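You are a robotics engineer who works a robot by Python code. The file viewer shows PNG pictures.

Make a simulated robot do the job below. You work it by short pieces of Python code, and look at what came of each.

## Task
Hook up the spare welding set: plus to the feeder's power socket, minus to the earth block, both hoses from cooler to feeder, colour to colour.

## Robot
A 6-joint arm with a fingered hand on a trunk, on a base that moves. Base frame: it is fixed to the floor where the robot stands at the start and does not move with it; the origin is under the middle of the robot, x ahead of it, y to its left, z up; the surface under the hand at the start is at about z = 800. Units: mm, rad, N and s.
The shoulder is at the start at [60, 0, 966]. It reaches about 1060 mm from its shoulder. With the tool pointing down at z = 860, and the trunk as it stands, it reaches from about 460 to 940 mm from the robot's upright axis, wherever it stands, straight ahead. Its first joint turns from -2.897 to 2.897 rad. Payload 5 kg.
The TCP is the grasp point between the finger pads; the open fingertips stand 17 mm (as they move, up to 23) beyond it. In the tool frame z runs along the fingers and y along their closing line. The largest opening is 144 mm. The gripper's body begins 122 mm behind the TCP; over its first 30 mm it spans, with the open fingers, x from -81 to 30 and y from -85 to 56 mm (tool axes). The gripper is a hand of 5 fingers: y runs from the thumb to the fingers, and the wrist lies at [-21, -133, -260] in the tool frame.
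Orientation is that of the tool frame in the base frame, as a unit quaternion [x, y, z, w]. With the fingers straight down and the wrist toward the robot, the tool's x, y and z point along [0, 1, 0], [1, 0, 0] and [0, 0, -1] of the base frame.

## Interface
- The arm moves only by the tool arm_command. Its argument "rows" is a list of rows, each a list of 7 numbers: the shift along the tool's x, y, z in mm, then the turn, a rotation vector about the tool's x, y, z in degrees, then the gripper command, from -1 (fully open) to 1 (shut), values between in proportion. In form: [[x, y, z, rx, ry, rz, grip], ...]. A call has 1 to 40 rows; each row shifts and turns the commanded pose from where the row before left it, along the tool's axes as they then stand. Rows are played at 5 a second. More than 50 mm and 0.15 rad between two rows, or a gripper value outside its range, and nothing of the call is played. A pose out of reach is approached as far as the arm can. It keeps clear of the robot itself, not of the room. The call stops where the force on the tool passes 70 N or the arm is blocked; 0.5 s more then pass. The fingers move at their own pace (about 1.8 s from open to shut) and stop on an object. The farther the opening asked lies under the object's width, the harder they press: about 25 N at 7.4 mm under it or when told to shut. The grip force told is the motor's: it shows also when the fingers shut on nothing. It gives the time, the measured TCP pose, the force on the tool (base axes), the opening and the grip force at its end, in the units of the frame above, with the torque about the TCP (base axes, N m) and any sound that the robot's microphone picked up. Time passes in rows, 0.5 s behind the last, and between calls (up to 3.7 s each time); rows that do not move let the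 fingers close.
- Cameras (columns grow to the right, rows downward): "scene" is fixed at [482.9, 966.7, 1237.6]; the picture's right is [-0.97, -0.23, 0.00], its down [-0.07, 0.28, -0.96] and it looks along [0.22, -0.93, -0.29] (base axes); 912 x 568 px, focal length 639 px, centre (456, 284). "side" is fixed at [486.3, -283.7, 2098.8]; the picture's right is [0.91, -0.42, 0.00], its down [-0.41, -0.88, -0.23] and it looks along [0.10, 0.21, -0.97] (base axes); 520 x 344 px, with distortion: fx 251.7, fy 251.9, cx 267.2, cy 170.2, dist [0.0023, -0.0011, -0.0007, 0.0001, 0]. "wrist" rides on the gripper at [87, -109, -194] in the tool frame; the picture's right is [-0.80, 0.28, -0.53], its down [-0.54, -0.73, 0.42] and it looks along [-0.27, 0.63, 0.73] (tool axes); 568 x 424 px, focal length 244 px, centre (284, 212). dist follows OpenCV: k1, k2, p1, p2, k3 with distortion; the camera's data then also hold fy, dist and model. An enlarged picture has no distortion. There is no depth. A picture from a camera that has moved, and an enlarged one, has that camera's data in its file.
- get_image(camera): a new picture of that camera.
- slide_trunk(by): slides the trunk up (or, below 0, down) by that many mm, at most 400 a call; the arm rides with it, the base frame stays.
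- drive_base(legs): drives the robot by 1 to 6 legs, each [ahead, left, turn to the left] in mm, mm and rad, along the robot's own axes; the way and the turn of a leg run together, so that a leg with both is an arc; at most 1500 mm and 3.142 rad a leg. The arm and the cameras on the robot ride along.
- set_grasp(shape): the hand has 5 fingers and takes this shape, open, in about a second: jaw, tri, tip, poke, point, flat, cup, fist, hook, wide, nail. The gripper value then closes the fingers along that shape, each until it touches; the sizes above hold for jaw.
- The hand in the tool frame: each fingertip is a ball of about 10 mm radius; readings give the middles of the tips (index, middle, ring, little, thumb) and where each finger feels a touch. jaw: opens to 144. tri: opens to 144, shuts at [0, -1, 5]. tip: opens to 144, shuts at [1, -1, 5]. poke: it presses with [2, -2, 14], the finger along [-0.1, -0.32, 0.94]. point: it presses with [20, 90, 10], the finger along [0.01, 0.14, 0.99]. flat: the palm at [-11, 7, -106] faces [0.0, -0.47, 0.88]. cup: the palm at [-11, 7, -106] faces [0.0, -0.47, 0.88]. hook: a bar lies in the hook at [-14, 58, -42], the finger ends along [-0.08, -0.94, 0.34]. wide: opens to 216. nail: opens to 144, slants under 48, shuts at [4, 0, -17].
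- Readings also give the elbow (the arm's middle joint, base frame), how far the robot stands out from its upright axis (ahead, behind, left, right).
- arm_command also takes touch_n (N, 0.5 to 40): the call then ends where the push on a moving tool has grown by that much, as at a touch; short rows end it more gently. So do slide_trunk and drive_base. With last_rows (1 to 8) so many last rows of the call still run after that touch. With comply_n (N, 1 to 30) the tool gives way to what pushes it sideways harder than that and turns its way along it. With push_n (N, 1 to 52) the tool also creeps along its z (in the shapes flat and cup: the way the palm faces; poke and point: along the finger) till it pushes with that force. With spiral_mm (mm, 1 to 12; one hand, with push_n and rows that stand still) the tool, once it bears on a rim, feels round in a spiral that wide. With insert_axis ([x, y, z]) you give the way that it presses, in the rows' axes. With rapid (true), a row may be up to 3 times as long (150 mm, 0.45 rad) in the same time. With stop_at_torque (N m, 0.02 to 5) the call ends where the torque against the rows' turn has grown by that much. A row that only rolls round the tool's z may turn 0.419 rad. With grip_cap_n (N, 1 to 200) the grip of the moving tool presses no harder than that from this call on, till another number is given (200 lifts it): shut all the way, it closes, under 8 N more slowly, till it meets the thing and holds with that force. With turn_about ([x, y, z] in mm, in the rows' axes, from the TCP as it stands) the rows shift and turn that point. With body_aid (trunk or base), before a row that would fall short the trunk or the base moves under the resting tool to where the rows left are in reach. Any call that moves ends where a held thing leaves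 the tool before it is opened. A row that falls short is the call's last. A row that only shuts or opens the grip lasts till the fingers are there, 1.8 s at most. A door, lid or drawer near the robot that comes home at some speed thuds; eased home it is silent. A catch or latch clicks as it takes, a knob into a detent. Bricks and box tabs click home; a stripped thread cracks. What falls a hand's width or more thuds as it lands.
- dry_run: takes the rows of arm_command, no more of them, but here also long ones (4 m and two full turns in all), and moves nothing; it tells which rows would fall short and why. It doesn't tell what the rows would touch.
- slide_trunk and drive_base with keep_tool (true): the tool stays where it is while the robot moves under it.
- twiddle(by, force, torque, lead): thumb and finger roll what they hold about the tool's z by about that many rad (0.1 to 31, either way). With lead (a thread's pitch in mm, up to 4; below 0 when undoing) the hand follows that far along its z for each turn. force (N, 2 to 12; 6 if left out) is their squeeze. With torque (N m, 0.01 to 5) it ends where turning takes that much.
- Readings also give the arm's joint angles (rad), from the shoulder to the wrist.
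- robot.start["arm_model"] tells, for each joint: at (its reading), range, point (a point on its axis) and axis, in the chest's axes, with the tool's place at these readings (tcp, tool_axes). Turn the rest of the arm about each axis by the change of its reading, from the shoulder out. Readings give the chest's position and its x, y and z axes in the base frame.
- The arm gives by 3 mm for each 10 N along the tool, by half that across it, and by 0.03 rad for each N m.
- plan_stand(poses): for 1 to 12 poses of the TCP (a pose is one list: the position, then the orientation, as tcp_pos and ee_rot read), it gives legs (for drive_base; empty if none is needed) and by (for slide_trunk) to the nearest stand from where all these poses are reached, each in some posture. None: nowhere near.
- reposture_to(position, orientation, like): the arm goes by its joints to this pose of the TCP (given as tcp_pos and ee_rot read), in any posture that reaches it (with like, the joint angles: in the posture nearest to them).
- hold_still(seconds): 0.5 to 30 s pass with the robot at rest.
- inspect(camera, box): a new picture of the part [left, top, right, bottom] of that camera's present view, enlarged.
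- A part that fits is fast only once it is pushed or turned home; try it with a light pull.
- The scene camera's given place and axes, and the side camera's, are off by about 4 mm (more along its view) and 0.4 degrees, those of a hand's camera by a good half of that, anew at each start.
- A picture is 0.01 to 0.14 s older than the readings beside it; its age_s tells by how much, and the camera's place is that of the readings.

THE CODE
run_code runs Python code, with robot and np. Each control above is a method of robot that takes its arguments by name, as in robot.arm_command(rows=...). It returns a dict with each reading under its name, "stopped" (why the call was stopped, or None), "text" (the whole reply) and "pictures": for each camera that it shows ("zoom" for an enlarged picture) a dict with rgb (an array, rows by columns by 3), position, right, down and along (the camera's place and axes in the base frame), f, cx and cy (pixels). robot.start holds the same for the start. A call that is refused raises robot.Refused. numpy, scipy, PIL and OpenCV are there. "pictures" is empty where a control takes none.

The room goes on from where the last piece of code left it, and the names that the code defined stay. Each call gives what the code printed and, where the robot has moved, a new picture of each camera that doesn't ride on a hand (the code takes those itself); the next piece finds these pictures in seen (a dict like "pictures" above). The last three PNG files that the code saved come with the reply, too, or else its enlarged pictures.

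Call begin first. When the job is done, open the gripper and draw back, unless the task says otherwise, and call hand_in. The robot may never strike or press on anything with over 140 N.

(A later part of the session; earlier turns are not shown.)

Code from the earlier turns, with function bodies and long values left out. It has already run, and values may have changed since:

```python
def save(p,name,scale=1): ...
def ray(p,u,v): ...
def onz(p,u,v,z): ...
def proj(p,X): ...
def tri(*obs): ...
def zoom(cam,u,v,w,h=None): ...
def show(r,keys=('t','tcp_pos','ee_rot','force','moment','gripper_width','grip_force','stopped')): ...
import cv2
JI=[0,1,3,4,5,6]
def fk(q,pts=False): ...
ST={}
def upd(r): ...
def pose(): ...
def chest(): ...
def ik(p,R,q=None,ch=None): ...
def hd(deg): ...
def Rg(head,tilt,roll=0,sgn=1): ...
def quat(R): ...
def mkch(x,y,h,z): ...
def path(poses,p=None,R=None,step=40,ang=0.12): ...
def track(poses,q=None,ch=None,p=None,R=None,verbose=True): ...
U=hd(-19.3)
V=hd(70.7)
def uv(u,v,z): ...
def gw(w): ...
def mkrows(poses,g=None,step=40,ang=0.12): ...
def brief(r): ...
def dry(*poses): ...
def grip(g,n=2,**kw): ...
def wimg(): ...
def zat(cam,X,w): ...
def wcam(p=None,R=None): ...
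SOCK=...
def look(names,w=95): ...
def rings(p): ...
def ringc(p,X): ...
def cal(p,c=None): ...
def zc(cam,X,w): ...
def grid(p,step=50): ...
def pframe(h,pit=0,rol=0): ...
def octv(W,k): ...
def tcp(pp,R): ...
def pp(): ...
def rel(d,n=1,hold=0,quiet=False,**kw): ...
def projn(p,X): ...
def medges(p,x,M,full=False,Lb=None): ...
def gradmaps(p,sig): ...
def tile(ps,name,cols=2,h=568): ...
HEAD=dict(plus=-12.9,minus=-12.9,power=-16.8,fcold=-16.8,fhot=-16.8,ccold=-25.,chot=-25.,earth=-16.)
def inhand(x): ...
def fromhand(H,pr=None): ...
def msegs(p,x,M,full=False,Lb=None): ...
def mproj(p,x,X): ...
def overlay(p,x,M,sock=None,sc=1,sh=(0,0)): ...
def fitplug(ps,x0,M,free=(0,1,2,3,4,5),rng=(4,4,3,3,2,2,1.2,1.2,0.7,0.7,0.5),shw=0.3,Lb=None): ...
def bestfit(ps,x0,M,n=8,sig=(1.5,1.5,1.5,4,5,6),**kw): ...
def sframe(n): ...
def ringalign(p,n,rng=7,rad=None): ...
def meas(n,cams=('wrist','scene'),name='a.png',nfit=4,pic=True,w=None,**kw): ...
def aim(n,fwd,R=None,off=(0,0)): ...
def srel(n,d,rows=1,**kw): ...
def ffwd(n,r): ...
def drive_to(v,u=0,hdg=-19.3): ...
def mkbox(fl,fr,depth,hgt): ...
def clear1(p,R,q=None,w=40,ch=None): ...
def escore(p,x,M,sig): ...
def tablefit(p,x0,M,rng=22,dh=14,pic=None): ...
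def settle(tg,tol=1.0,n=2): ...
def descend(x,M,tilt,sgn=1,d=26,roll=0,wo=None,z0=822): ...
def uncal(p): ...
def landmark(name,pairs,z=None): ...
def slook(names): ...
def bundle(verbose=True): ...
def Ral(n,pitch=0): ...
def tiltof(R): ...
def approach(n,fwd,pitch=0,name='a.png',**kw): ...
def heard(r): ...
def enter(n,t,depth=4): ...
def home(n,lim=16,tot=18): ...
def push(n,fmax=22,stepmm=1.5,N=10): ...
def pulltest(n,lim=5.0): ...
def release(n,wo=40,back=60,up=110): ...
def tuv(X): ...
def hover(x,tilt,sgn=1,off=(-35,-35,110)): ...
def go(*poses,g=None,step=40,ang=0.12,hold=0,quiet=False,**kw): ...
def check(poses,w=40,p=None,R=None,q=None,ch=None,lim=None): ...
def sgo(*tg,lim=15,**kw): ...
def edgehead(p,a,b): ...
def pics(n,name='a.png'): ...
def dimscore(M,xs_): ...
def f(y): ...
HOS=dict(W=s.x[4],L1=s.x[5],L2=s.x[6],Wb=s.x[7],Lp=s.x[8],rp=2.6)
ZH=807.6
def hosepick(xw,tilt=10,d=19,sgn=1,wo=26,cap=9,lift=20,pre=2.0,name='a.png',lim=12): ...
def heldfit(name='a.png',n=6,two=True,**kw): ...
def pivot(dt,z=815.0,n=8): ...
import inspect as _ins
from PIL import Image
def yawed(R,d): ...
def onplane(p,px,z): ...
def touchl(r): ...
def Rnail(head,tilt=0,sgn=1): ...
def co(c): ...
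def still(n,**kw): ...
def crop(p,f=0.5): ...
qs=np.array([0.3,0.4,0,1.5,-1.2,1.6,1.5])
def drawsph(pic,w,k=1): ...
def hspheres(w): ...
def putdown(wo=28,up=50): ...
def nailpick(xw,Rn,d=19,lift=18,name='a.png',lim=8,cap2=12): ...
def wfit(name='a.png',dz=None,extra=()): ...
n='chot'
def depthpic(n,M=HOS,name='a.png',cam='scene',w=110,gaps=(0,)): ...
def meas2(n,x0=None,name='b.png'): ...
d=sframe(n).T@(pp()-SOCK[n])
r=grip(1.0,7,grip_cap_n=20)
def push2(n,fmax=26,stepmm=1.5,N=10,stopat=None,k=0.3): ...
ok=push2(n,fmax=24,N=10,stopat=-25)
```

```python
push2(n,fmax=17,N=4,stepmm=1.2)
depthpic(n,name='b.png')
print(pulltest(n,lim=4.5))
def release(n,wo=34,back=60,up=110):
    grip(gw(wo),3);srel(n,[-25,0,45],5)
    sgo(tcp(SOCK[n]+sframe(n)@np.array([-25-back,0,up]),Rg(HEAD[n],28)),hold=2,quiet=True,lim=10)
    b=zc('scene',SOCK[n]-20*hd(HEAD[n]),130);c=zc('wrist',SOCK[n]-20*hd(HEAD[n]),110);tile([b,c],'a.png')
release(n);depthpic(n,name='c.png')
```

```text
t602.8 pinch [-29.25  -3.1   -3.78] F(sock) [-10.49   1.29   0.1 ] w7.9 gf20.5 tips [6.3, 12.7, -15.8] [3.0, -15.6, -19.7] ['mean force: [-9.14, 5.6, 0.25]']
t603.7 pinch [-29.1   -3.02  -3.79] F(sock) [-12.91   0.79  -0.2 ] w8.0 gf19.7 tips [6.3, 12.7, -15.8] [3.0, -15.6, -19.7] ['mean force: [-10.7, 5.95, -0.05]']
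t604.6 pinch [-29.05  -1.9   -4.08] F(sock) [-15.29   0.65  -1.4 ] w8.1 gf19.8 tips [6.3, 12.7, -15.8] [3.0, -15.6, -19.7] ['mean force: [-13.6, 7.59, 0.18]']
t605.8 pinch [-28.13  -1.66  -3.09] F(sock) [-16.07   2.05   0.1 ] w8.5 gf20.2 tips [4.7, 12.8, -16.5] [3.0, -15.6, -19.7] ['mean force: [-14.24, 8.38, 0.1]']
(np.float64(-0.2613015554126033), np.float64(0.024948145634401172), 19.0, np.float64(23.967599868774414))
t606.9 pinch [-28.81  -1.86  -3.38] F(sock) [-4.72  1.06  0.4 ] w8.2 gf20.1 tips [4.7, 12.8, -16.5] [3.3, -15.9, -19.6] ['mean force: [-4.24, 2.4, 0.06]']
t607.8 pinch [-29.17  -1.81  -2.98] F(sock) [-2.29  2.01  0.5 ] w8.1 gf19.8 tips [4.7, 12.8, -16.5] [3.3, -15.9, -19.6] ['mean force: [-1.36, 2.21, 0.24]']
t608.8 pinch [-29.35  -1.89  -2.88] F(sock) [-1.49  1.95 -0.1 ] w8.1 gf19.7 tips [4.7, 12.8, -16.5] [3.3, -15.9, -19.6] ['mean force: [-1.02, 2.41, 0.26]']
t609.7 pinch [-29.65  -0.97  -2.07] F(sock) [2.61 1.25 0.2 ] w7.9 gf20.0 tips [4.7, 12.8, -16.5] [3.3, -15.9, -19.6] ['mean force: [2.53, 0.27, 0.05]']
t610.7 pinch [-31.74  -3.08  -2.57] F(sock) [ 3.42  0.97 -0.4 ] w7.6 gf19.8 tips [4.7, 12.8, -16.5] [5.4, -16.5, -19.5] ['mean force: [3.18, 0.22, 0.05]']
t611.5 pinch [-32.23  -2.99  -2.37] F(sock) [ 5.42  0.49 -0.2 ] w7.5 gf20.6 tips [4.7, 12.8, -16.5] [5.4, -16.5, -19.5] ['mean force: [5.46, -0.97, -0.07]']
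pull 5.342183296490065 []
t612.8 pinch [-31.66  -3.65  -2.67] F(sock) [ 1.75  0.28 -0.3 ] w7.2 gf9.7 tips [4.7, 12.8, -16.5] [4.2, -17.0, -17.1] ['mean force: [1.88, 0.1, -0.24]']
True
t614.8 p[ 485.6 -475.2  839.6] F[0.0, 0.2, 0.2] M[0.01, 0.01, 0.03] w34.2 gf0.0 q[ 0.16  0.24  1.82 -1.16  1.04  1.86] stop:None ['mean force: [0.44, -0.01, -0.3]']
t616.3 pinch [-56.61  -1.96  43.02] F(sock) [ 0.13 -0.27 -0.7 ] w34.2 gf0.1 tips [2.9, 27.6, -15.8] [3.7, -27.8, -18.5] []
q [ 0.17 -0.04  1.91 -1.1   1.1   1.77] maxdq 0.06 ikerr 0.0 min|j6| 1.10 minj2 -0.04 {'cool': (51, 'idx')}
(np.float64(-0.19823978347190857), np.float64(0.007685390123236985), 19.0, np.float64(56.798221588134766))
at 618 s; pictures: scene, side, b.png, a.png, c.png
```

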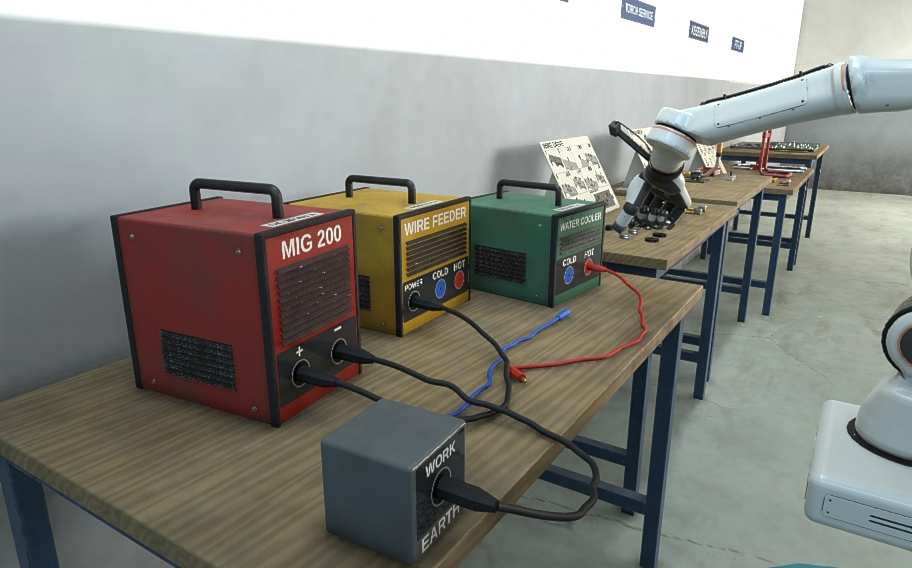

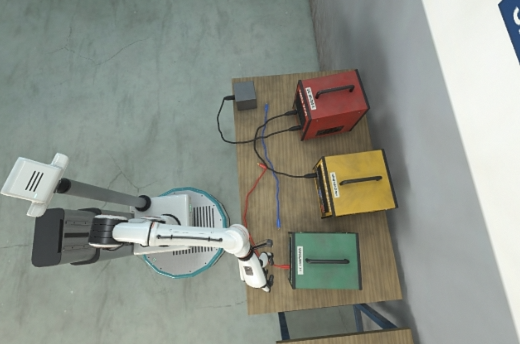

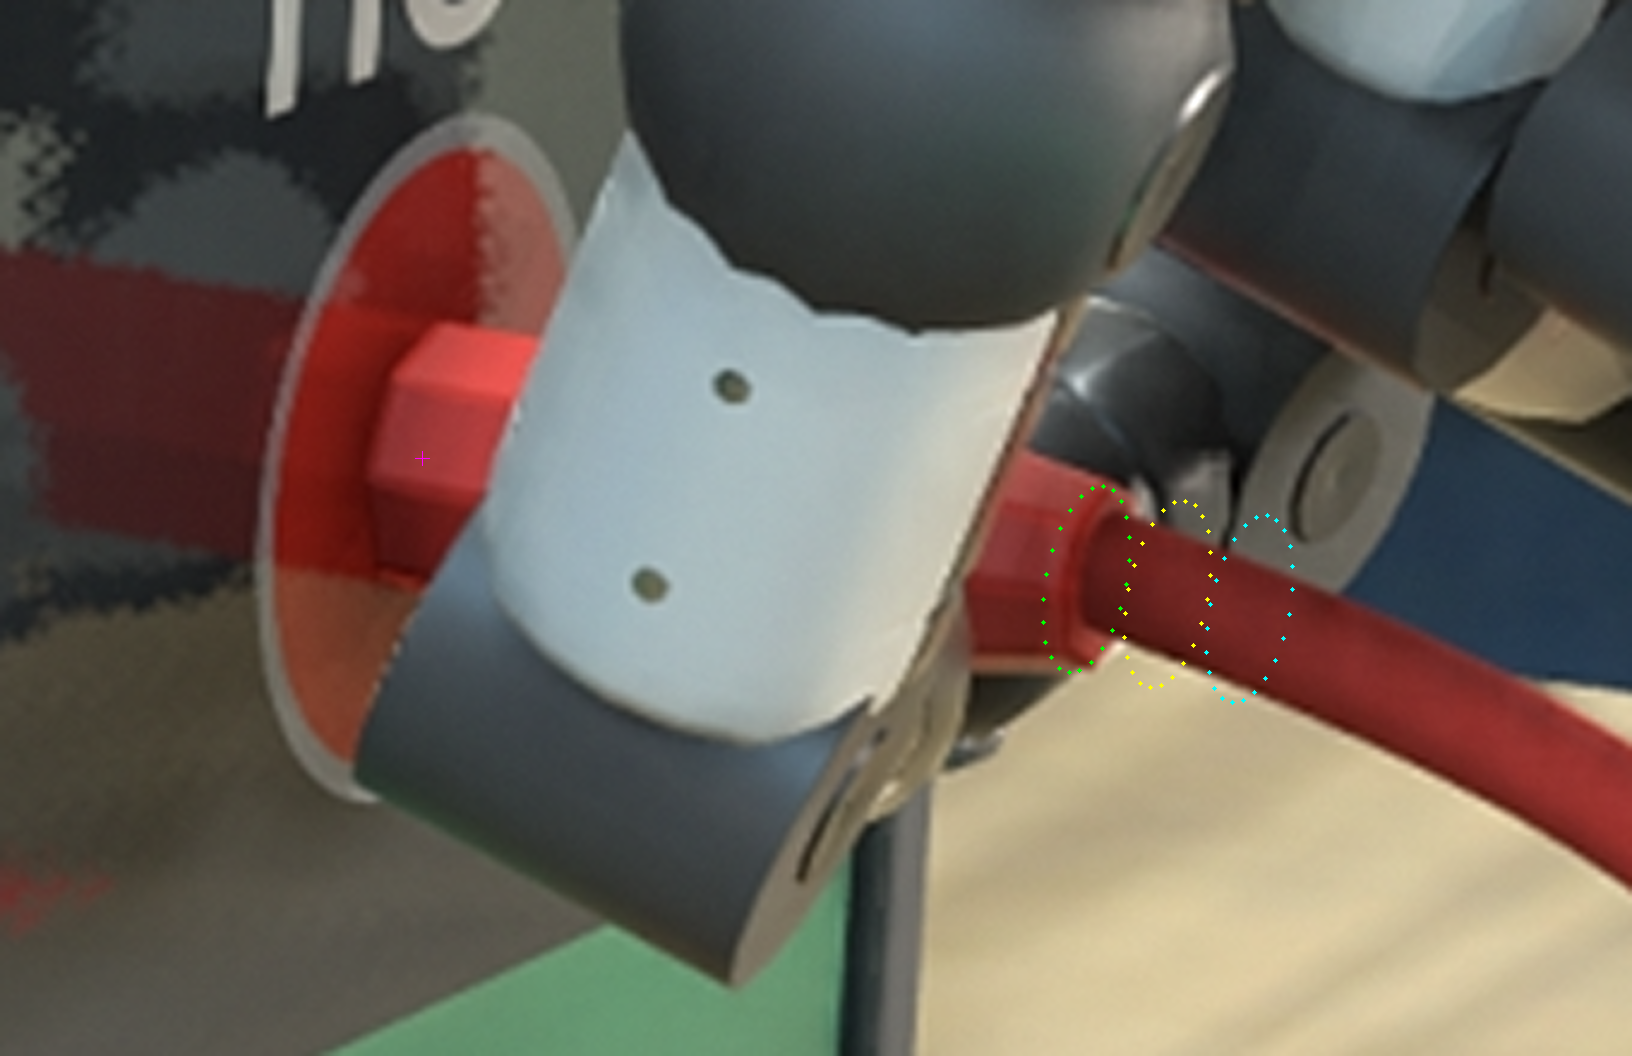

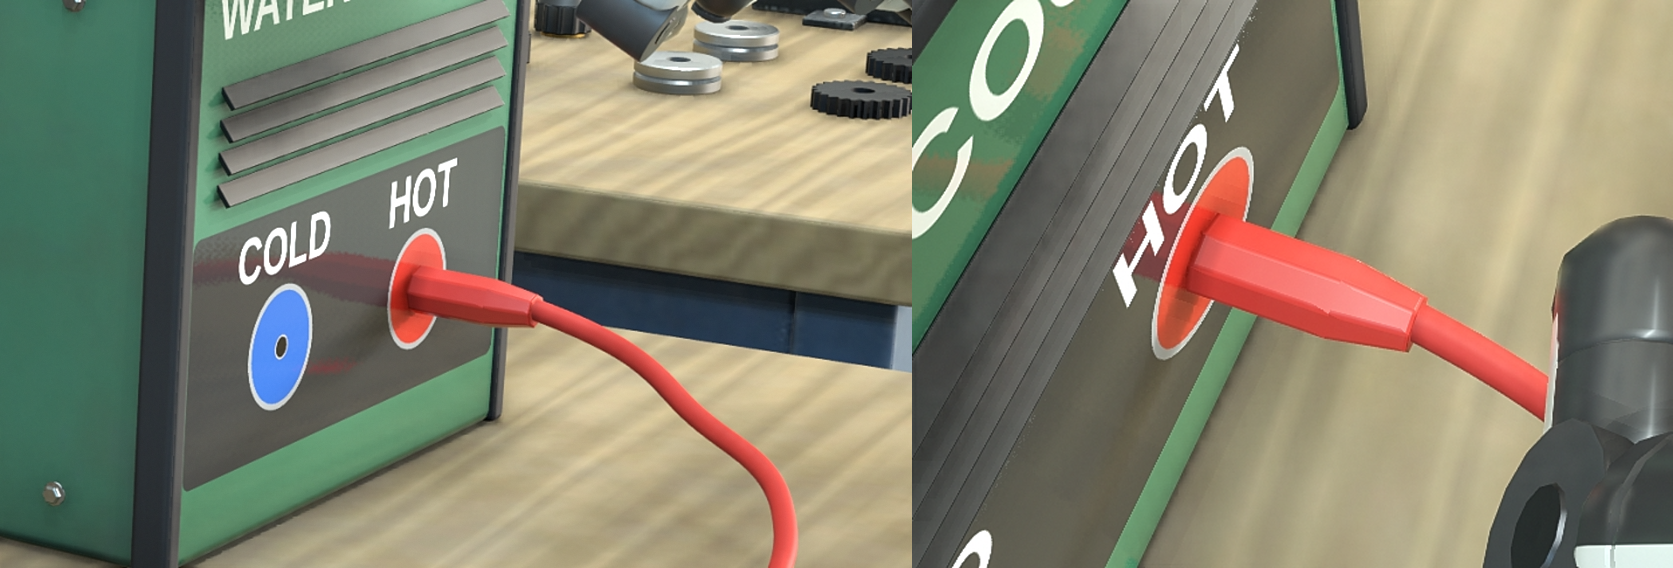

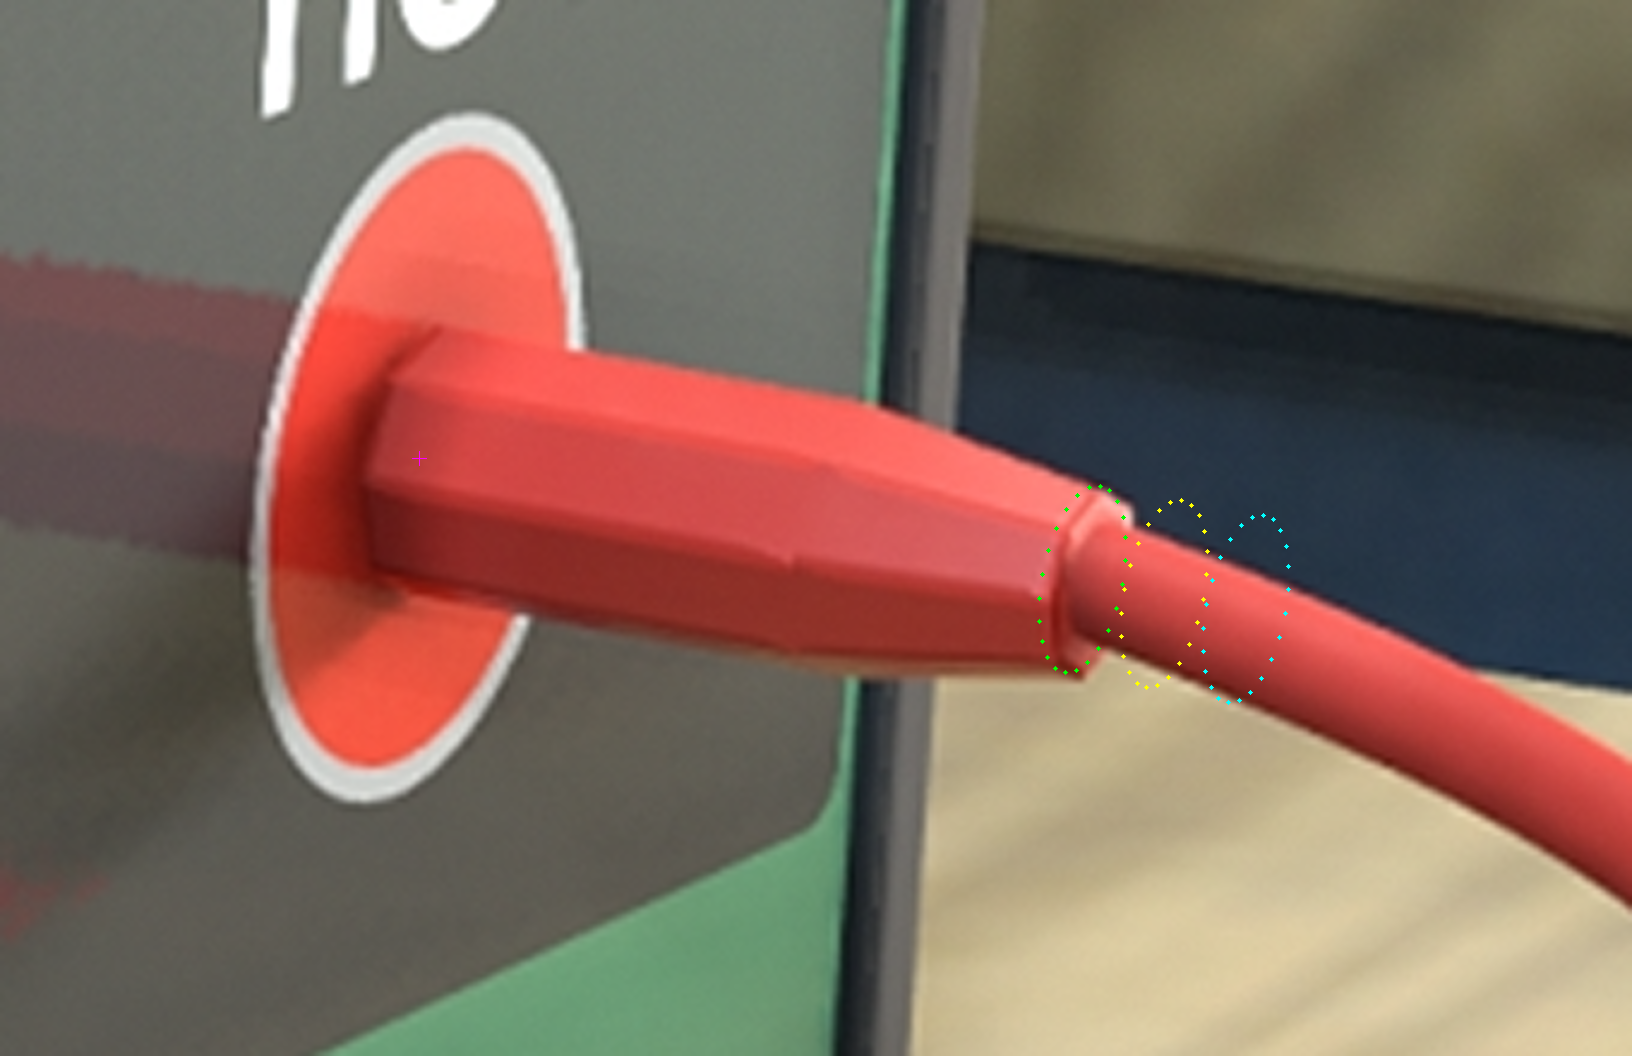

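```python
def topview(cam='side',u=(400,900),v=(-520,700),z=805,s=1.5):
    p=zc(cam,uv((u[0]+u[1])/2,(v[0]+v[1])/2,z),max(v[1]-v[0],(u[1]-u[0]))*0.9) if cam=='side' else zc(cam,uv((u[0]+u[1])/2,(v[0]+v[1])/2,z),900)
    return warp(p,u,v,z,s)
def warp(p,u,v,z=805,s=1.5):
    uu=np.arange(u[1],u[0],-1/s);vv=np.arange(v[1],v[0],-1/s);Vg,Ug=np.meshgrid(vv,uu)
    X=Ug.ravel()[:,None]*U+Vg.ravel()[:,None]*V+[0,0,z];q=projn(p,X).astype(np.float32)-.5
    im=cv2.remap(p['rgb'],q[:,0].reshape(Ug.shape),q[:,1].reshape(Ug.shape),cv2.INTER_CUBIC)
    for a in range(int(np.ceil(u[0]/100))*100,u[1],100):
        y=int((u[1]-a)*s);im[y,::4]=255;cv2.putText(im,str(a),(2,y-3),0,0.45,(255,255,0),1)
    for b in range(int(np.ceil(v[0]/100))*100,v[1],100):
        x_=min(int((v[1]-b)*s),im.shape[1]-1);im[::4,x_]=255;cv2.putText(im,str(b),(x_+2,14),0,0.45,(255,255,0),1)
    return im
def tmap(name='b.png',u=(380,880),vs=((130,700),(-500,130))):
    ims=[warp(zc('side',uv(sum(u)/2,sum(v)/2,805),(v[1]-v[0])*1.08),u,v) for v in vs]
    Image.fromarray(np.hstack(ims)).save(name)
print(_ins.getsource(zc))
tmap()
for sg,t in ((1,10),(1,22),(-1,0),(-1,15)):
    P=tcp(uv(612,-64,812),Rnail(-111,t,sg));q,e=ik(*P,qs if sg>0 else np.array([.6,.4,0,1.6,.4,1.1,-1.7]))
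    print(sg,t,q[JI],round(e,1),{k:(round(x[0]),x[1]) for k,x in clear1(*P,q,27,None).items() if x[0]<60})
```

```text
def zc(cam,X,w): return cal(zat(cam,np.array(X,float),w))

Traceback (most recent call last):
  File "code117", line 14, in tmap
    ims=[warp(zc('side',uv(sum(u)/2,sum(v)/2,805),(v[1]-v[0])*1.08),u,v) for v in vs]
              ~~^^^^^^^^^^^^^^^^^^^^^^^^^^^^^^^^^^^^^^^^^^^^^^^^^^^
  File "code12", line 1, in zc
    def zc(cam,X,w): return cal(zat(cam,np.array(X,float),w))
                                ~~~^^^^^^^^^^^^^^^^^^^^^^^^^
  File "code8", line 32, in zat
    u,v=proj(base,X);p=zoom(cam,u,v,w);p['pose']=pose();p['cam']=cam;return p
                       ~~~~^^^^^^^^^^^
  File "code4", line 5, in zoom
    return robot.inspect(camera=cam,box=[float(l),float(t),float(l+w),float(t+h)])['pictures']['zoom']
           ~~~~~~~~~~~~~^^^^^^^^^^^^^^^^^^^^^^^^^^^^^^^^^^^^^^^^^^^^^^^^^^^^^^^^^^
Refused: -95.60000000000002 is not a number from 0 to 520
at 618 s; pictures: none, as the robot has not moved
```

```python
def tmap(name='b.png',u=(380,880),vs=((280,700),(-120,280),(-500,-120))):
    ims=[warp(zc('side',uv(sum(u)/2,sum(v)/2,805),150),u,v) for v in vs]
    Image.fromarray(np.hstack(ims)).save(name)
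tmap()
for sg,t in ((1,10),(1,22),(-1,0),(-1,15)):
    P=tcp(uv(612,-64,812),Rnail(-111,t,sg));q,e=ik(*P,qs if sg>0 else np.array([.6,.4,0,1.6,.4,1.1,-1.7]))
    print(sg,t,q[JI],round(e,1),{k:(round(x[0]),x[1]) for k,x in clear1(*P,q,27,None).items() if x[0]<60})
```

```text
1 10 [-0.07  0.94  0.79 -1.38  2.86  2.  ] 16.9 {'feed': (24, 'wrist'), 'cool': (-9, 'cam'), 'table': (22, 'dip')}
1 22 [-0.14  0.96  0.81 -1.51  2.86  2.11] 21.2 {'feed': (20, 'wrist'), 'cool': (31, 'cam'), 'table': (14, 'dip')}
-1 0 [ 0.06  0.14  2.01 -0.04  0.35 -0.15] 0.0 {'cool': (-2, 'mcp'), 'table': (26, 'dip')}
-1 15 [-0.08  0.15  2.   -0.87  0.47  0.51] 0.0 {'cool': (9, 'mcp'), 'table': (29, 'dip')}
at 618 s; pictures: b.png
```

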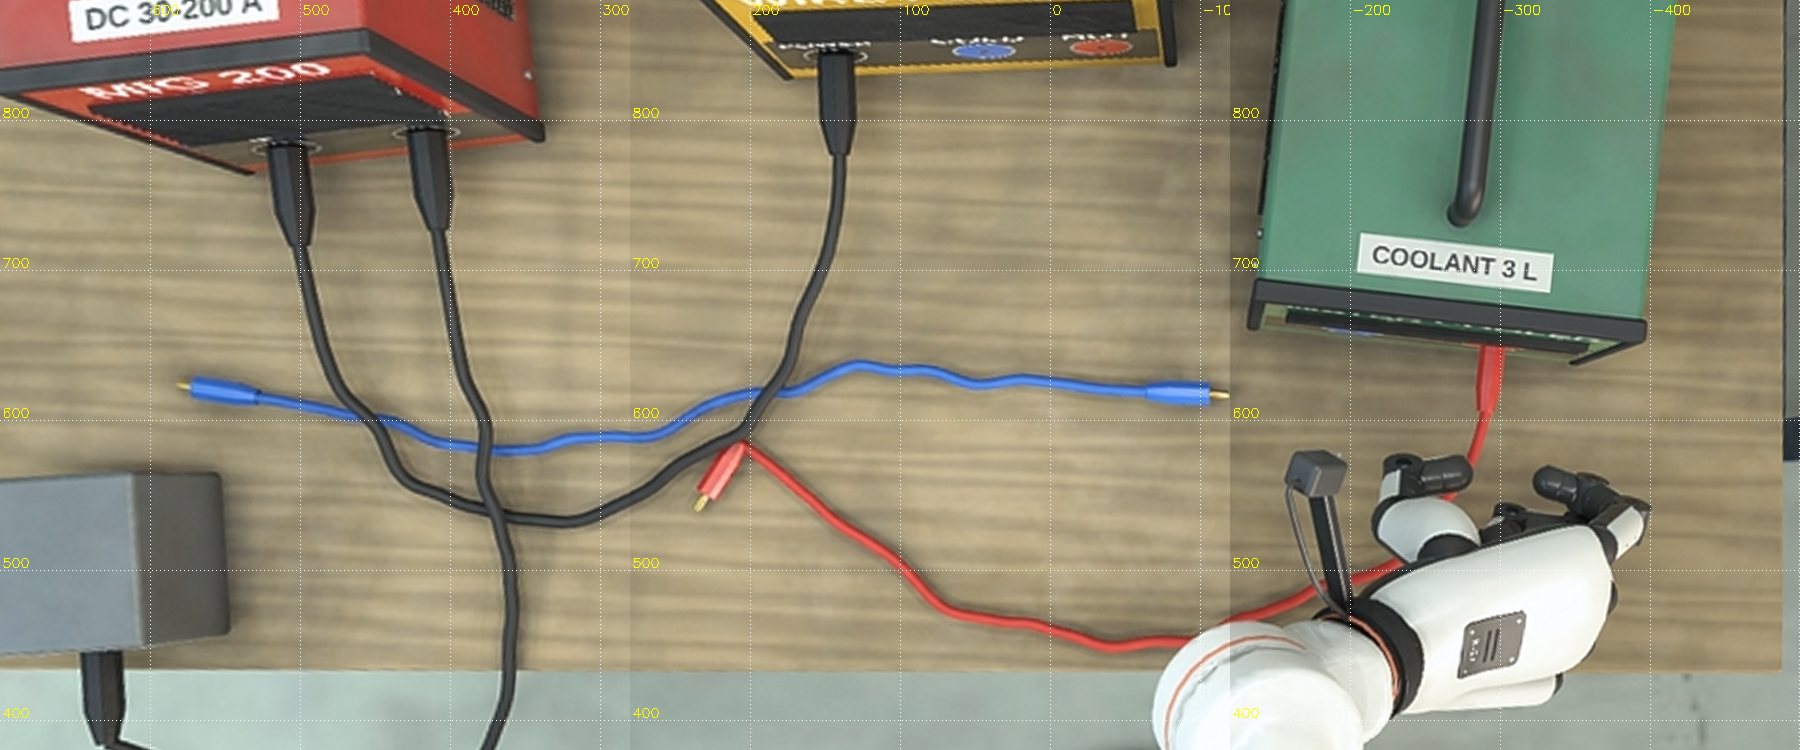

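```python
qm=np.array([.3,.2,0,1.9,-.5,.6,0.])
for h in (-112,-120):
  for t in (15,22,28):
    P=tcp(uv(618,-85,812),Rnail(h,t,-1));q,e=ik(*P,qm)
    print(h,t,q[JI],round(e,1),{k:(round(x[0]),x[1]) for k,x in clear1(*P,q,27,None).items() if x[0]<60})
Rc=pose()[1];Rn=Rnail(-118,22,-1)
seq=[tcp(uv(560,-250,1010),Rc),tcp(uv(560,-170,1010),Rg(15,10)),tcp(uv(580,-85,1000),Rn),tcp(uv(618,-85,880),Rn),tcp(uv(618,-85,812),Rn)]
q=check(seq,27)
seq2=[tcp(uv(600,-85,840),Rn),tcp(uv(560,-150,920),Rn),tcp(uv(545,-300,960),Rn),tcp(uv(550,-420,960),Rnail(-90,22,-1)),tcp(uv(610,-428,900),Rnail(-50,22,-1)),tcp(uv(620,-425,812),Rnail(-45,22,-1))]
p_,R_=seq[-1]
for i,tg in enumerate(seq2):
    q=check([tg],15,p=p_,R=R_,q=q);p_,R_=tg
```

```text
-112 15 [-0.04  0.16  1.99 -0.84  0.46  0.47] 0.0 {'cool': (-8, 'mcp'), 'table': (29, 'dip')}
-112 22 [-0.1   0.18  1.98 -1.1   0.57  0.62] 0.0 {'cool': (0, 'mcp'), 'table': (30, 'dip')}
-112 28 [-0.15  0.2   1.98 -1.27  0.67  0.69] 0.0 {'cool': (2, 'pip'), 'table': (30, 'dip')}
-120 15 [-0.08  0.18  1.96 -0.99  0.59  0.67] 0.0 {'cool': (-2, 'mcp'), 'table': (29, 'dip')}
-120 22 [-0.13  0.21  1.94 -1.16  0.71  0.72] 0.0 {'cool': (-1, 'mcp'), 'table': (30, 'dip')}
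-120 28 [-0.18  0.25  1.92 -1.28  0.82  0.74] 0.0 {'cool': (5, 'pip'), 'table': (30, 'dip')}
q [-0.13  0.2   1.95 -1.15  0.68  0.7 ] maxdq 0.16 ikerr 0.0 min|j6| 0.68 minj2 -0.11 {'cool': (-1, 'mcp'), 'table': (30, 'dip')}
q [-0.13  0.12  1.98 -1.1   0.72  0.62] maxdq 0.04 ikerr 0.0 min|j6| 0.70 minj2 0.12 {'cool': (6, 'mcp'), 'table': (44, 'dip')}
q [ 0.01 -0.07  1.99 -0.87  0.76  0.23] maxdq 0.10 ikerr 0.0 min|j6| 0.72 minj2 -0.07 {'cool': (18, 'mcp')}
q [ 0.37 -0.06  1.88 -0.45  0.68 -0.36] maxdq 0.11 ikerr 0.0 min|j6| 0.68 minj2 -0.09 {'cool': (33, 'idx')}
q [ 0.75  0.18  1.61  0.38  0.94 -1.78] maxdq 0.40 ikerr 0.0 min|j6| 0.64 minj2 -0.03 {'cool': (29, 'idx')}
q [ 0.78  0.62  1.12  0.32  1.57 -2.59] maxdq 0.20 ikerr 0.0 min|j6| 1.04 minj2 0.25 {'cool': (18, 'idx')}
q [ 0.77  0.73  1.15  0.37  1.51 -2.73] maxdq 0.05 ikerr 0.0 min|j6| 1.51 minj2 0.66 {'cool': (13, 'idx'), 'table': (30, 'dip')}
at 618 s; pictures: none, as the robot has not moved
```

```python
Pk=tcp(uv(618,-85,812),Rnail(-108,24,1))
print({k:(round(x[0]),x[1]) for k,x in clear1(*Pk,None,27,None).items() if x[0]<60})
for bv in (-450,-350,-250,-150,-60,100,250):
  for bu in (-40,-120,30):
    out=[]
    for cz in (900,1000,1100):
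        c=uv(bu,bv,0);ch=mkch(c[0],c[1],-19.0,cz);q,e=ik(*Pk,qs,ch)
        out.append('%s e%.0f'%(np.round(q[[1,3,4,5,6]],2),e))
    print(bv,bu,' | '.join(out))
```

```text
{'feed': (20, 'wrist'), 'cool': (24, 'cam'), 'table': (12, 'dip')}
-450 -40 [ 1.15  0.46 -1.23  2.86  2.55] e108 | [ 1.35  0.3  -1.23  2.86  2.55] e93 | [ 1.52  0.21 -1.05  2.67  2.72] e92
-450 -120 [ 1.23  0.29 -1.29  2.86  2.47] e154 | [ 1.39  0.21 -1.17  2.73  2.59] e143 | [ 1.5   0.21 -0.93  2.45  2.82] e142
-450 30 [ 1.07  0.61 -1.19  2.86  2.62] e71 | [ 1.29  0.45 -1.18  2.86  2.62] e52 | [ 1.53  0.22 -1.18  2.86  2.61] e48
-350 -40 [ 1.07  0.61 -1.32  2.86  2.44] e76 | [ 1.29  0.44 -1.31  2.86  2.44] e57 | [ 1.53  0.22 -1.31  2.86  2.44] e53
-350 -120 [ 1.17  0.41 -1.37  2.86  2.36] e120 | [ 1.37  0.26 -1.36  2.86  2.36] e107 | [ 1.51  0.21 -1.12  2.6   2.6 ] e106
-350 30 [ 0.98  0.78 -1.27  2.86  2.5 ] e40 | [ 1.21  0.61 -1.27  2.86  2.5 ] e17 | [ 1.47  0.37 -1.26  2.86  2.5 ] e9
-250 -40 [ 1.02  0.72 -1.41  2.86  2.31] e50 | [ 1.24  0.55 -1.4   2.86  2.32] e29 | [ 1.5   0.31 -1.39  2.86  2.32] e22
-250 -120 [ 1.13  0.49 -1.46  2.86  2.24] e94 | [ 1.34  0.34 -1.45  2.86  2.25] e79 | [ 1.53  0.21 -1.3   2.71  2.4 ] e78
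-250 30 [ 0.91  0.92 -1.36  2.86  2.37] e15 | [ 1.08  0.86 -1.14  2.62  2.59] e0 | [ 1.24  0.82 -0.95  2.37  2.79] e0
-150 -40 [ 0.98  0.78 -1.5   2.86  2.18] e30 | [ 1.22  0.61 -1.49  2.86  2.2 ] e8 | [ 1.48  0.36 -1.48  2.86  2.2 ] e0
-150 -120 [ 1.11  0.54 -1.55  2.86  2.11] e74 | [ 1.33  0.38 -1.54  2.86  2.13] e58 | [ 1.54  0.21 -1.43  2.76  2.23] e56
-150 30 [ 0.85  1.03 -1.37  2.76  2.32] e0 | [ 0.95  1.09 -1.05  2.38  2.67] e0 | [ 1.11  1.07 -0.9   2.16  2.83] e0
-60 -40 [ 0.98  0.8  -1.59  2.86  2.05] e16 | [ 1.17  0.7  -1.42  2.69  2.24] e0 | [ 1.33  0.66 -1.2   2.45  2.47] e0
-60 -120 [ 1.12  0.54 -1.63  2.86  1.99] e61 | [ 1.34  0.37 -1.62  2.86  2.01] e45 | [ 1.55  0.21 -1.49  2.73  2.14] e45
-60 30 [ 0.78  1.14 -1.3   2.57  2.37] e0 | [ 0.89  1.2  -1.05  2.25  2.64] e0 | [ 1.06  1.18 -0.92  2.05  2.8 ] e0
100 -40 [ 1.04  0.69 -1.75  2.86  1.81] e3 | [ 1.15  0.74 -1.39  2.49  2.2 ] e0 | [ 1.31  0.7  -1.24  2.29  2.39] e0
100 -120 [ 1.19  0.42 -1.78  2.86  1.75] e51 | [ 1.41  0.24 -1.77  2.86  1.77] e39 | [ 1.55  0.21 -1.47  2.56  2.09] e41
100 30 [ 0.77  1.17 -1.33  2.4   2.28] e0 | [ 0.88  1.22 -1.14  2.13  2.52] e0 | [ 1.04  1.2  -1.03  1.94  2.68] e0
250 -40 [ 1.2   0.4  -1.9   2.86  1.54] e10 | [ 1.44  0.21 -1.83  2.81  1.61] e0 | [ 1.57  0.21 -1.54  2.51  1.95] e3
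250 -120 [ 1.3   0.21 -1.83  2.77  1.6 ] e64 | [ 1.43  0.21 -1.59  2.54  1.87] e57 | [ 1.55  0.21 -1.4   2.32  2.1 ] e59
250 30 [ 0.87  0.98 -1.43  2.35  2.09] e0 | [ 0.98  1.05 -1.26  2.11  2.33] e0 | [ 1.14  1.02 -1.16  1.94  2.49] e0
at 618 s; pictures: none, as the robot has not moved
```

```python
def sim(seq,bu,bv,cz,q0,w=20):
    c=uv(bu,bv,0);ch=mkch(c[0],c[1],-19.0,cz);q,e=ik(*seq[0],q0,ch);p_,R_=seq[0];print(bu,bv,cz,q[JI],round(e,1))
    for tg in seq[1:]:
        q=check([tg],w,p=p_,R=R_,q=q,ch=ch);p_,R_=tg
Rn=Rnail(-108,24,1)
seq=[tcp(uv(600,-60,960),Rnail(-60,24,1)),tcp(uv(610,-75,900),Rnail(-95,24,1)),tcp(uv(618,-85,860),Rn),tcp(uv(618,-85,812),Rn),tcp(uv(610,-85,850),Rn),
 tcp(uv(570,-110,900),Rnail(-98,24,1)),tcp(uv(540,-200,940),Rnail(-92,24,1)),tcp(uv(520,-400,950),Rnail(-85,24,1)),tcp(uv(580,-435,920),Rnail(-45,24,1)),tcp(uv(590,-435,812),Rnail(-40,24,1))]
sim(seq,25,-60,1000,qs)
```

```text
25 -60 1000 [-0.34  0.37  1.66 -1.27  1.97  2.27] 0.0
q [-0.21  0.71  1.3  -1.22  2.33  2.42] maxdq 0.08 ikerr 0.0 min|j6| 2.04 minj2 0.44 {'cool': (50, 'thb')}
q [-0.14  0.85  1.16 -1.17  2.41  2.51] maxdq 0.07 ikerr 0.0 min|j6| 2.37 minj2 0.78 {'feed': (31, 'wrist'), 'cool': (30, 'thb')}
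q [-0.14  0.91  1.17 -1.07  2.27  2.63] maxdq 0.07 ikerr 0.0 min|j6| 2.27 minj2 0.88 {'feed': (20, 'wrist'), 'cool': (24, 'cam'), 'table': (12, 'dip')}
q [-0.14  0.84  1.21 -1.12  2.35  2.57] maxdq 0.04 ikerr 0.0 min|j6| 2.31 minj2 0.84 {'feed': (25, 'wrist'), 'cool': (29, 'thb'), 'table': (31, 'dip')}
q [-0.15  0.6   1.48 -1.14  2.22  2.52] maxdq 0.10 ikerr 0.0 min|j6| 2.22 minj2 0.60 {'feed': (59, 'wrist'), 'cool': (27, 'thb')}
q [-0.02  0.41  1.66 -1.21  2.09  2.41] maxdq 0.05 ikerr 0.0 min|j6| 2.09 minj2 0.41 {'cool': (34, 'thb')}
q [ 0.33  0.37  1.69 -1.27  1.76  2.23] maxdq 0.05 ikerr 0.0 min|j6| 1.76 minj2 0.36 {'cool': (52, 'thb')}
q [ 0.42  0.27  1.91 -1.27  1.02  2.13] maxdq 0.16 ikerr 0.0 min|j6| 1.02 minj2 0.27 {'cool': (40, 'thb')}
q [ 0.43  0.45  1.98 -1.47  0.81  2.46] maxdq 0.09 ikerr 0.0 min|j6| 0.81 minj2 0.31 {'cool': (-10, 'cam'), 'table': (12, 'dip')}
at 618 s; pictures: none, as the robot has not moved
```

```python
sgo(tcp(uv(540,-150,1000),Rg(-30,26)),quiet=True)
r=upd(robot.slide_trunk(by=100));brief(r)
sgo(tcp(uv(520,-80,1060),Rg(-45,26)),quiet=True)
drive_to(-60,25)
grip(gw(27),2)
sgo(*seq[:2],tcp(uv(618,-85,850),Rn),hold=2,quiet=True)
x0=np.r_[uv(617,-106,ZH),-112,0,0]
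a0=zc('wrist',x0[:3]-12*hd(x0[3]),110);xw=tablefit(a0,x0,HOS,rng=9,dh=8)
tile([overlay(a0,xw,HOS),zc('scene',pp()+[0,0,100],520)],'a.png',h=560);print(tuv(xw[:3]))
```

```text
q [-0.15 -0.07  1.84 -1.24  1.54  1.81] maxdq 0.09 ikerr 0.0 min|j6| 1.18 minj2 -0.07 {}
t621.0 p[ 463.2 -323.8 1082.6] F[-0.3, 0.8, -0.1] M[-0.02, -0.03, 0.01] w34.2 gf0.0 q[-0.15 -0.07  1.84 -1.24  1.54  1.82] stop:None []
q [-0.33  0.08  1.78 -1.33  1.87  2.04] maxdq 0.11 ikerr 0.0 min|j6| 1.65 minj2 -0.02 {}
t623.4 p[ 535.8 -271.4 1042.5] F[0.3, 0.4, -0.1] M[0.01, 0.01, -0.01] w34.2 gf0.1 q[-0.34  0.08  1.78 -1.34  1.87  2.04] stop:None []
[6.8, -67.0, -0.325]
t624.7 p[ 535.8 -271.4 1042.8] F[-0.4, -0.4, -0.8] M[0.0, -0.02, 0.0] w24.5 gf0.0 q[-0.34  0.08  1.78 -1.34  1.87  2.04] stop:None ['mean force: [0.0, -0.08, -0.05]']
q [-0.14  0.85  1.17 -1.15  2.38  2.54] maxdq 0.08 ikerr 0.0 min|j6| 1.90 minj2 0.15 {'feed': (26, 'wrist'), 'cool': (30, 'thb'), 'table': (50, 'dip')}
table fit [ 549.98 -304.4   807.6  -111.09    0.      1.46] score 84
[ 619.68 -105.52  807.6 ]
at 627 s; pictures: scene, side, a.png
```

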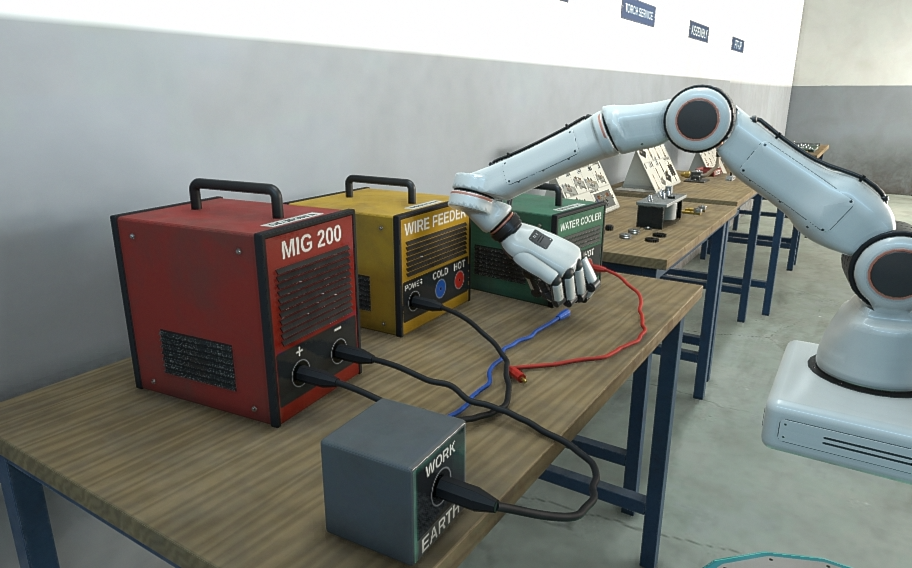

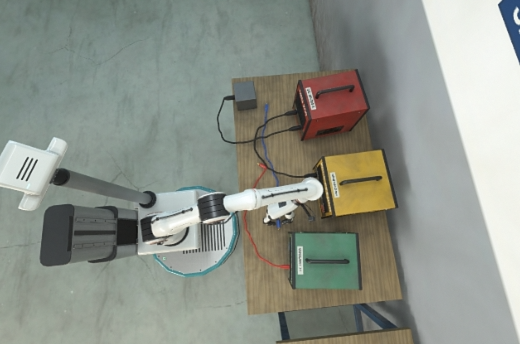

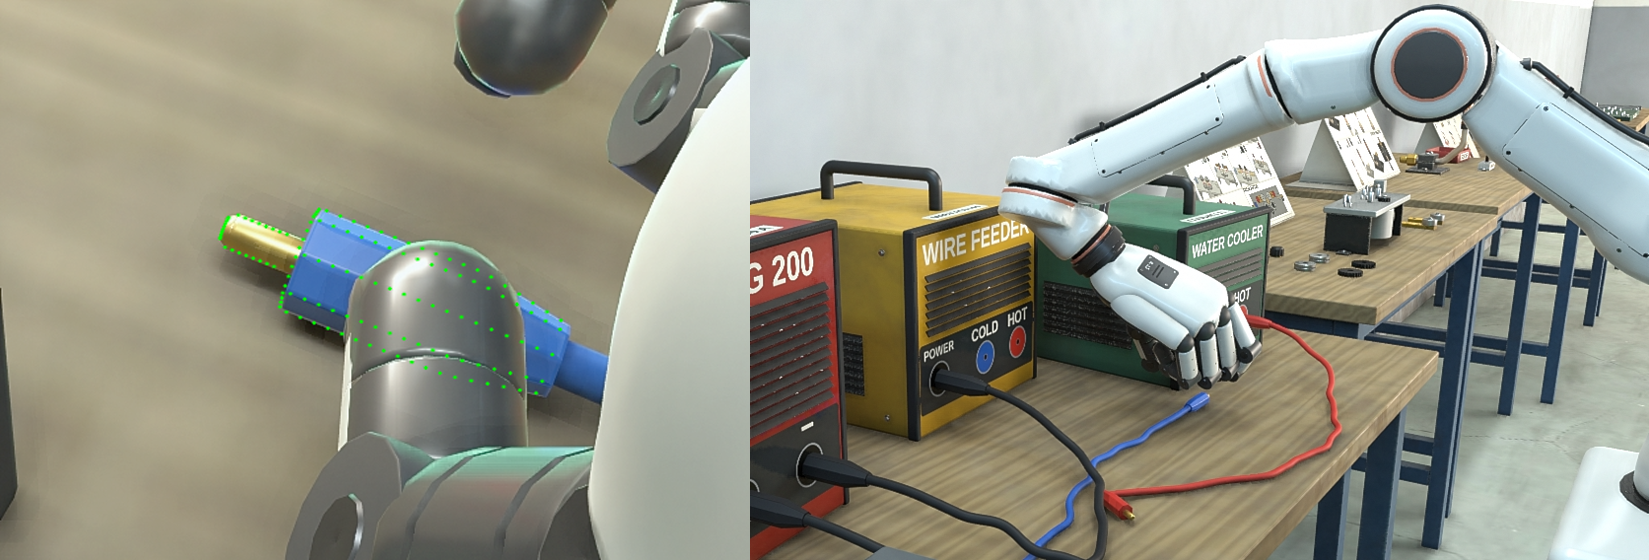

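```python
nailpick(xw,Rnail(-109.5,22,1),d=19,cap2=12)
r=still(6)
```

```text
q [-0.12  0.9   1.17 -1.04  2.28  2.61] maxdq 0.08 ikerr 0.0 min|j6| 2.28 minj2 0.88 {'feed': (15, 'wrist'), 'cool': (13, 'cam'), 'table': (13, 'dip')}
table fit [ 548.1  -302.94  807.6  -111.04    0.      1.28] score 93
corr [ -2.27   1.81 -15.39]
t631.7 p[ 553.5 -286.6  794.7] F[-0.4, -0.5, 3.3] M[-0.02, -0.04, 0.03] w24.6 gf0.1 q[-0.12  0.89  1.19 -1.03  2.26  2.62] stop:None ['mean force: [0.3, -0.06, 0.86]', 'touch: [-, -, -, -, [-2.4, -24.7, -7.4]]']
   [ 555.77 -284.4   811.29] [3.6, 22.5, -16.0] [3.2, -25.2, -18.1] ['touch: [-, -, -, -, [-2.4, -24.7, -7.4]]']
t634.2 p[ 552.5 -286.9  794.5] F[0.2, -0.2, 2.6] M[0.03, -0.02, 0.01] w10.8 gf5.2 q[-0.12  0.89  1.19 -1.03  2.26  2.62] stop:None ['mean force: [0.7, 0.04, 2.44]', 'touch: [[4.2, 6.1, -16.3], -, -, -, [0.2, -12.5, -12.6]]']
   [ 554.79 -284.72  811.09] [4.9, 14.5, -16.4] [2.9, -17.9, -19.0] ['touch: [[4.2, 6.1, -16.3], -, -, -, [0.2, -12.5, -12.6]]']
t635.1 p[ 552.3 -286.7  810.3] F[0.6, 0.8, -0.3] M[0.0, -0.03, -0.03] w9.8 gf3.2 q[-0.12  0.86  1.19 -1.06  2.31  2.58] stop:None ['mean force: [0.03, 0.0, 0.06]', 'touch: [[3.9, 5.8, -14.7], -, -, -, [2.0, -8.6, -15.2]]']
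['touch: [[3.9, 5.8, -14.7], -, -, -, [2.0, -8.6, -15.2]]']
t636.0 p[ 552.4 -286.7  810.1] F[0.4, 0.4, -0.6] M[0.01, 0.0, -0.02] w9.0 gf5.1 q[-0.12  0.87  1.19 -1.06  2.31  2.58] stop:None ['mean force: [-0.05, -0.23, -0.16]', 'touch: [[3.8, 6.0, -15.3], -, -, -, [3.1, -9.9, -14.7]]']
   [ 554.74 -284.48  826.68] [4.5, 13.8, -14.7] [3.0, -17.8, -18.3] ['touch: [[3.8, 6.0, -15.3], -, -, -, [3.1, -9.9, -14.7]]']
held [ 548.09 -306.02  823.68 -106.37    6.18   -3.29] 95.84779463721253 [22.54 -0.31 -3.  ]
t637.3 p[ 552.4 -286.7  810.1] F[0.4, 0.2, -1.1] M[-0.04, -0.02, 0.01] w9.0 gf5.9 q[-0.12  0.87  1.19 -1.06  2.31  2.58] stop:None ['mean force: [0.04, 0.16, -0.26]', 'touch: [[3.8, 6.1, -15.4], -, -, -, [3.4, -9.4, -15.1]]']
   [ 554.74 -284.48  826.68] [4.5, 13.8, -14.7] [3.0, -17.8, -18.3] ['touch: [[3.8, 6.1, -15.4], -, -, -, [3.4, -9.4, -15.1]]']
at 637 s; pictures: scene, side, a.png
```

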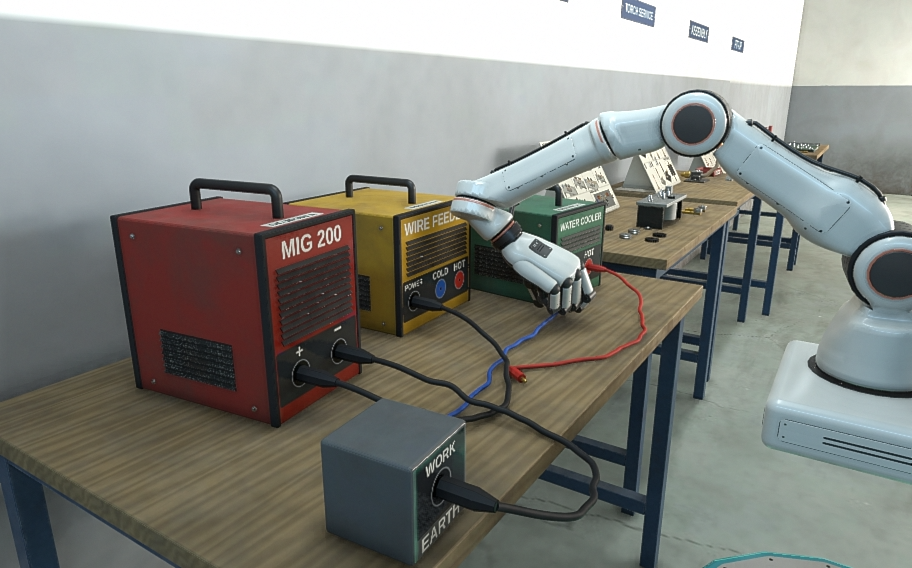

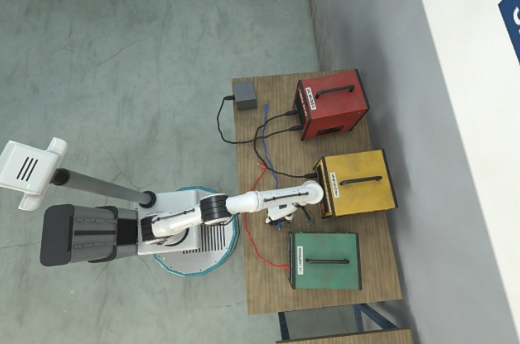

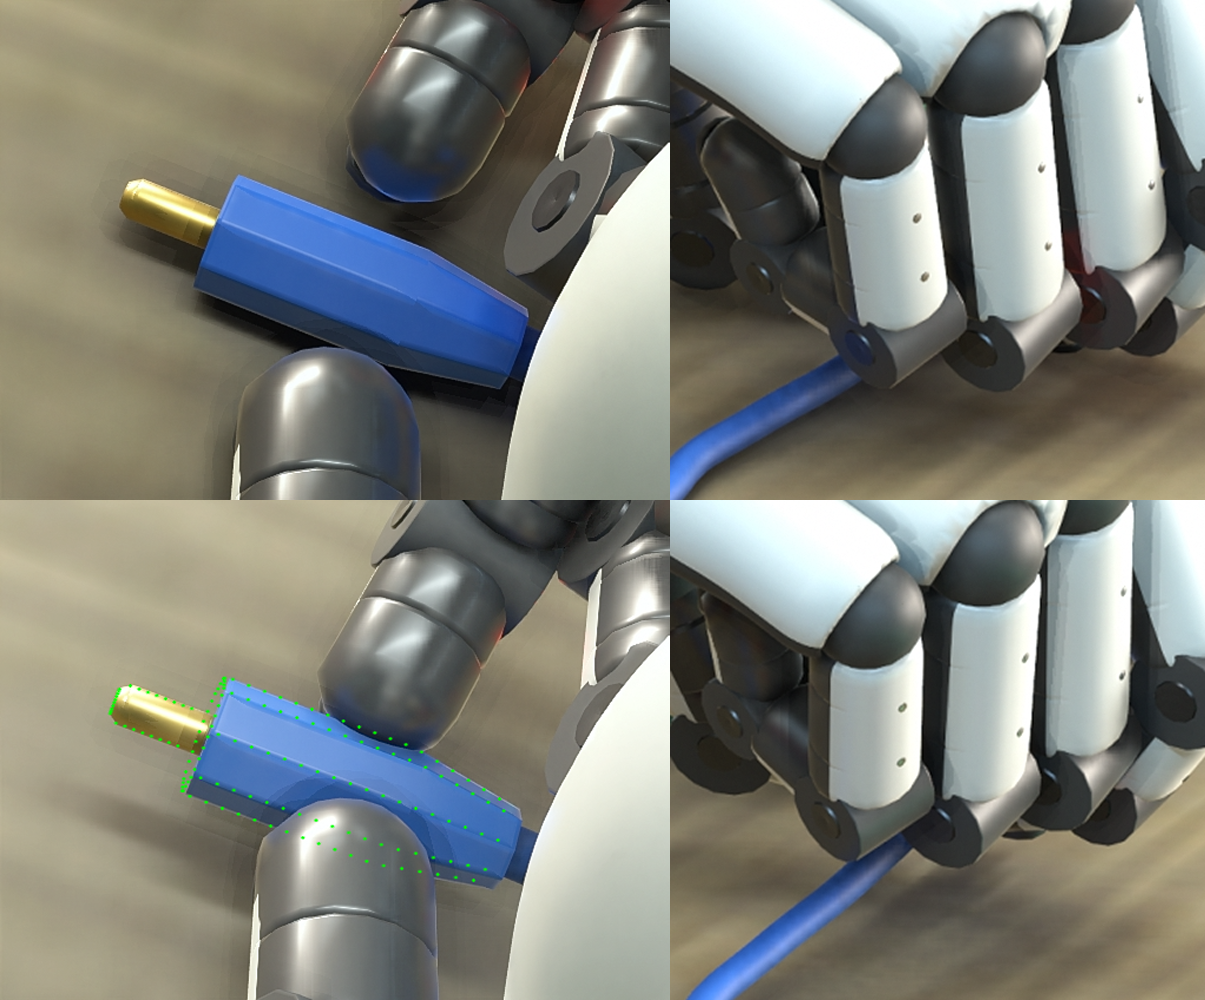

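```python
Rc=pose()[1]
r=sgo(tcp(uv(585,-105,835),yawed(Rc,4)),tcp(uv(555,-140,840),yawed(Rc,12)),tcp(uv(535,-175,850),yawed(Rc,18)),step=4,ang=0.03,hold=2,lim=8,touch_n=4)
x=wfit(extra=[zc('scene',uv(600,350,810),330)])
tmap()
```

```text
q [-0.06  0.5   1.75 -1.05  1.88  2.6 ] maxdq 0.11 ikerr 0.0 min|j6| 1.88 minj2 0.50 {'feed': (39, 'wrist'), 'cool': (16, 'cam'), 'table': (33, 'dip')}
t644.5 p[ 445.7 -344.6  833.9] F[0.1, 0.3, -0.5] M[0.01, -0.05, 0.02] w9.0 gf5.7 q[-0.05  0.5   1.75 -1.05  1.87  2.59] stop:None ['mean force: [0.06, 0.05, 0.22]', 'touch: [[5.2, 5.1, -14.6], -, -, -, [2.8, -8.6, -14.4]]']
held [ 446.7  -364.12  847.44  -93.03    3.53   -2.75] score 100 [22.09  0.63 -4.41] tilt 21.7 w 9.0 gf 5.7
at 645 s; pictures: scene, side, a.png, b.png
```

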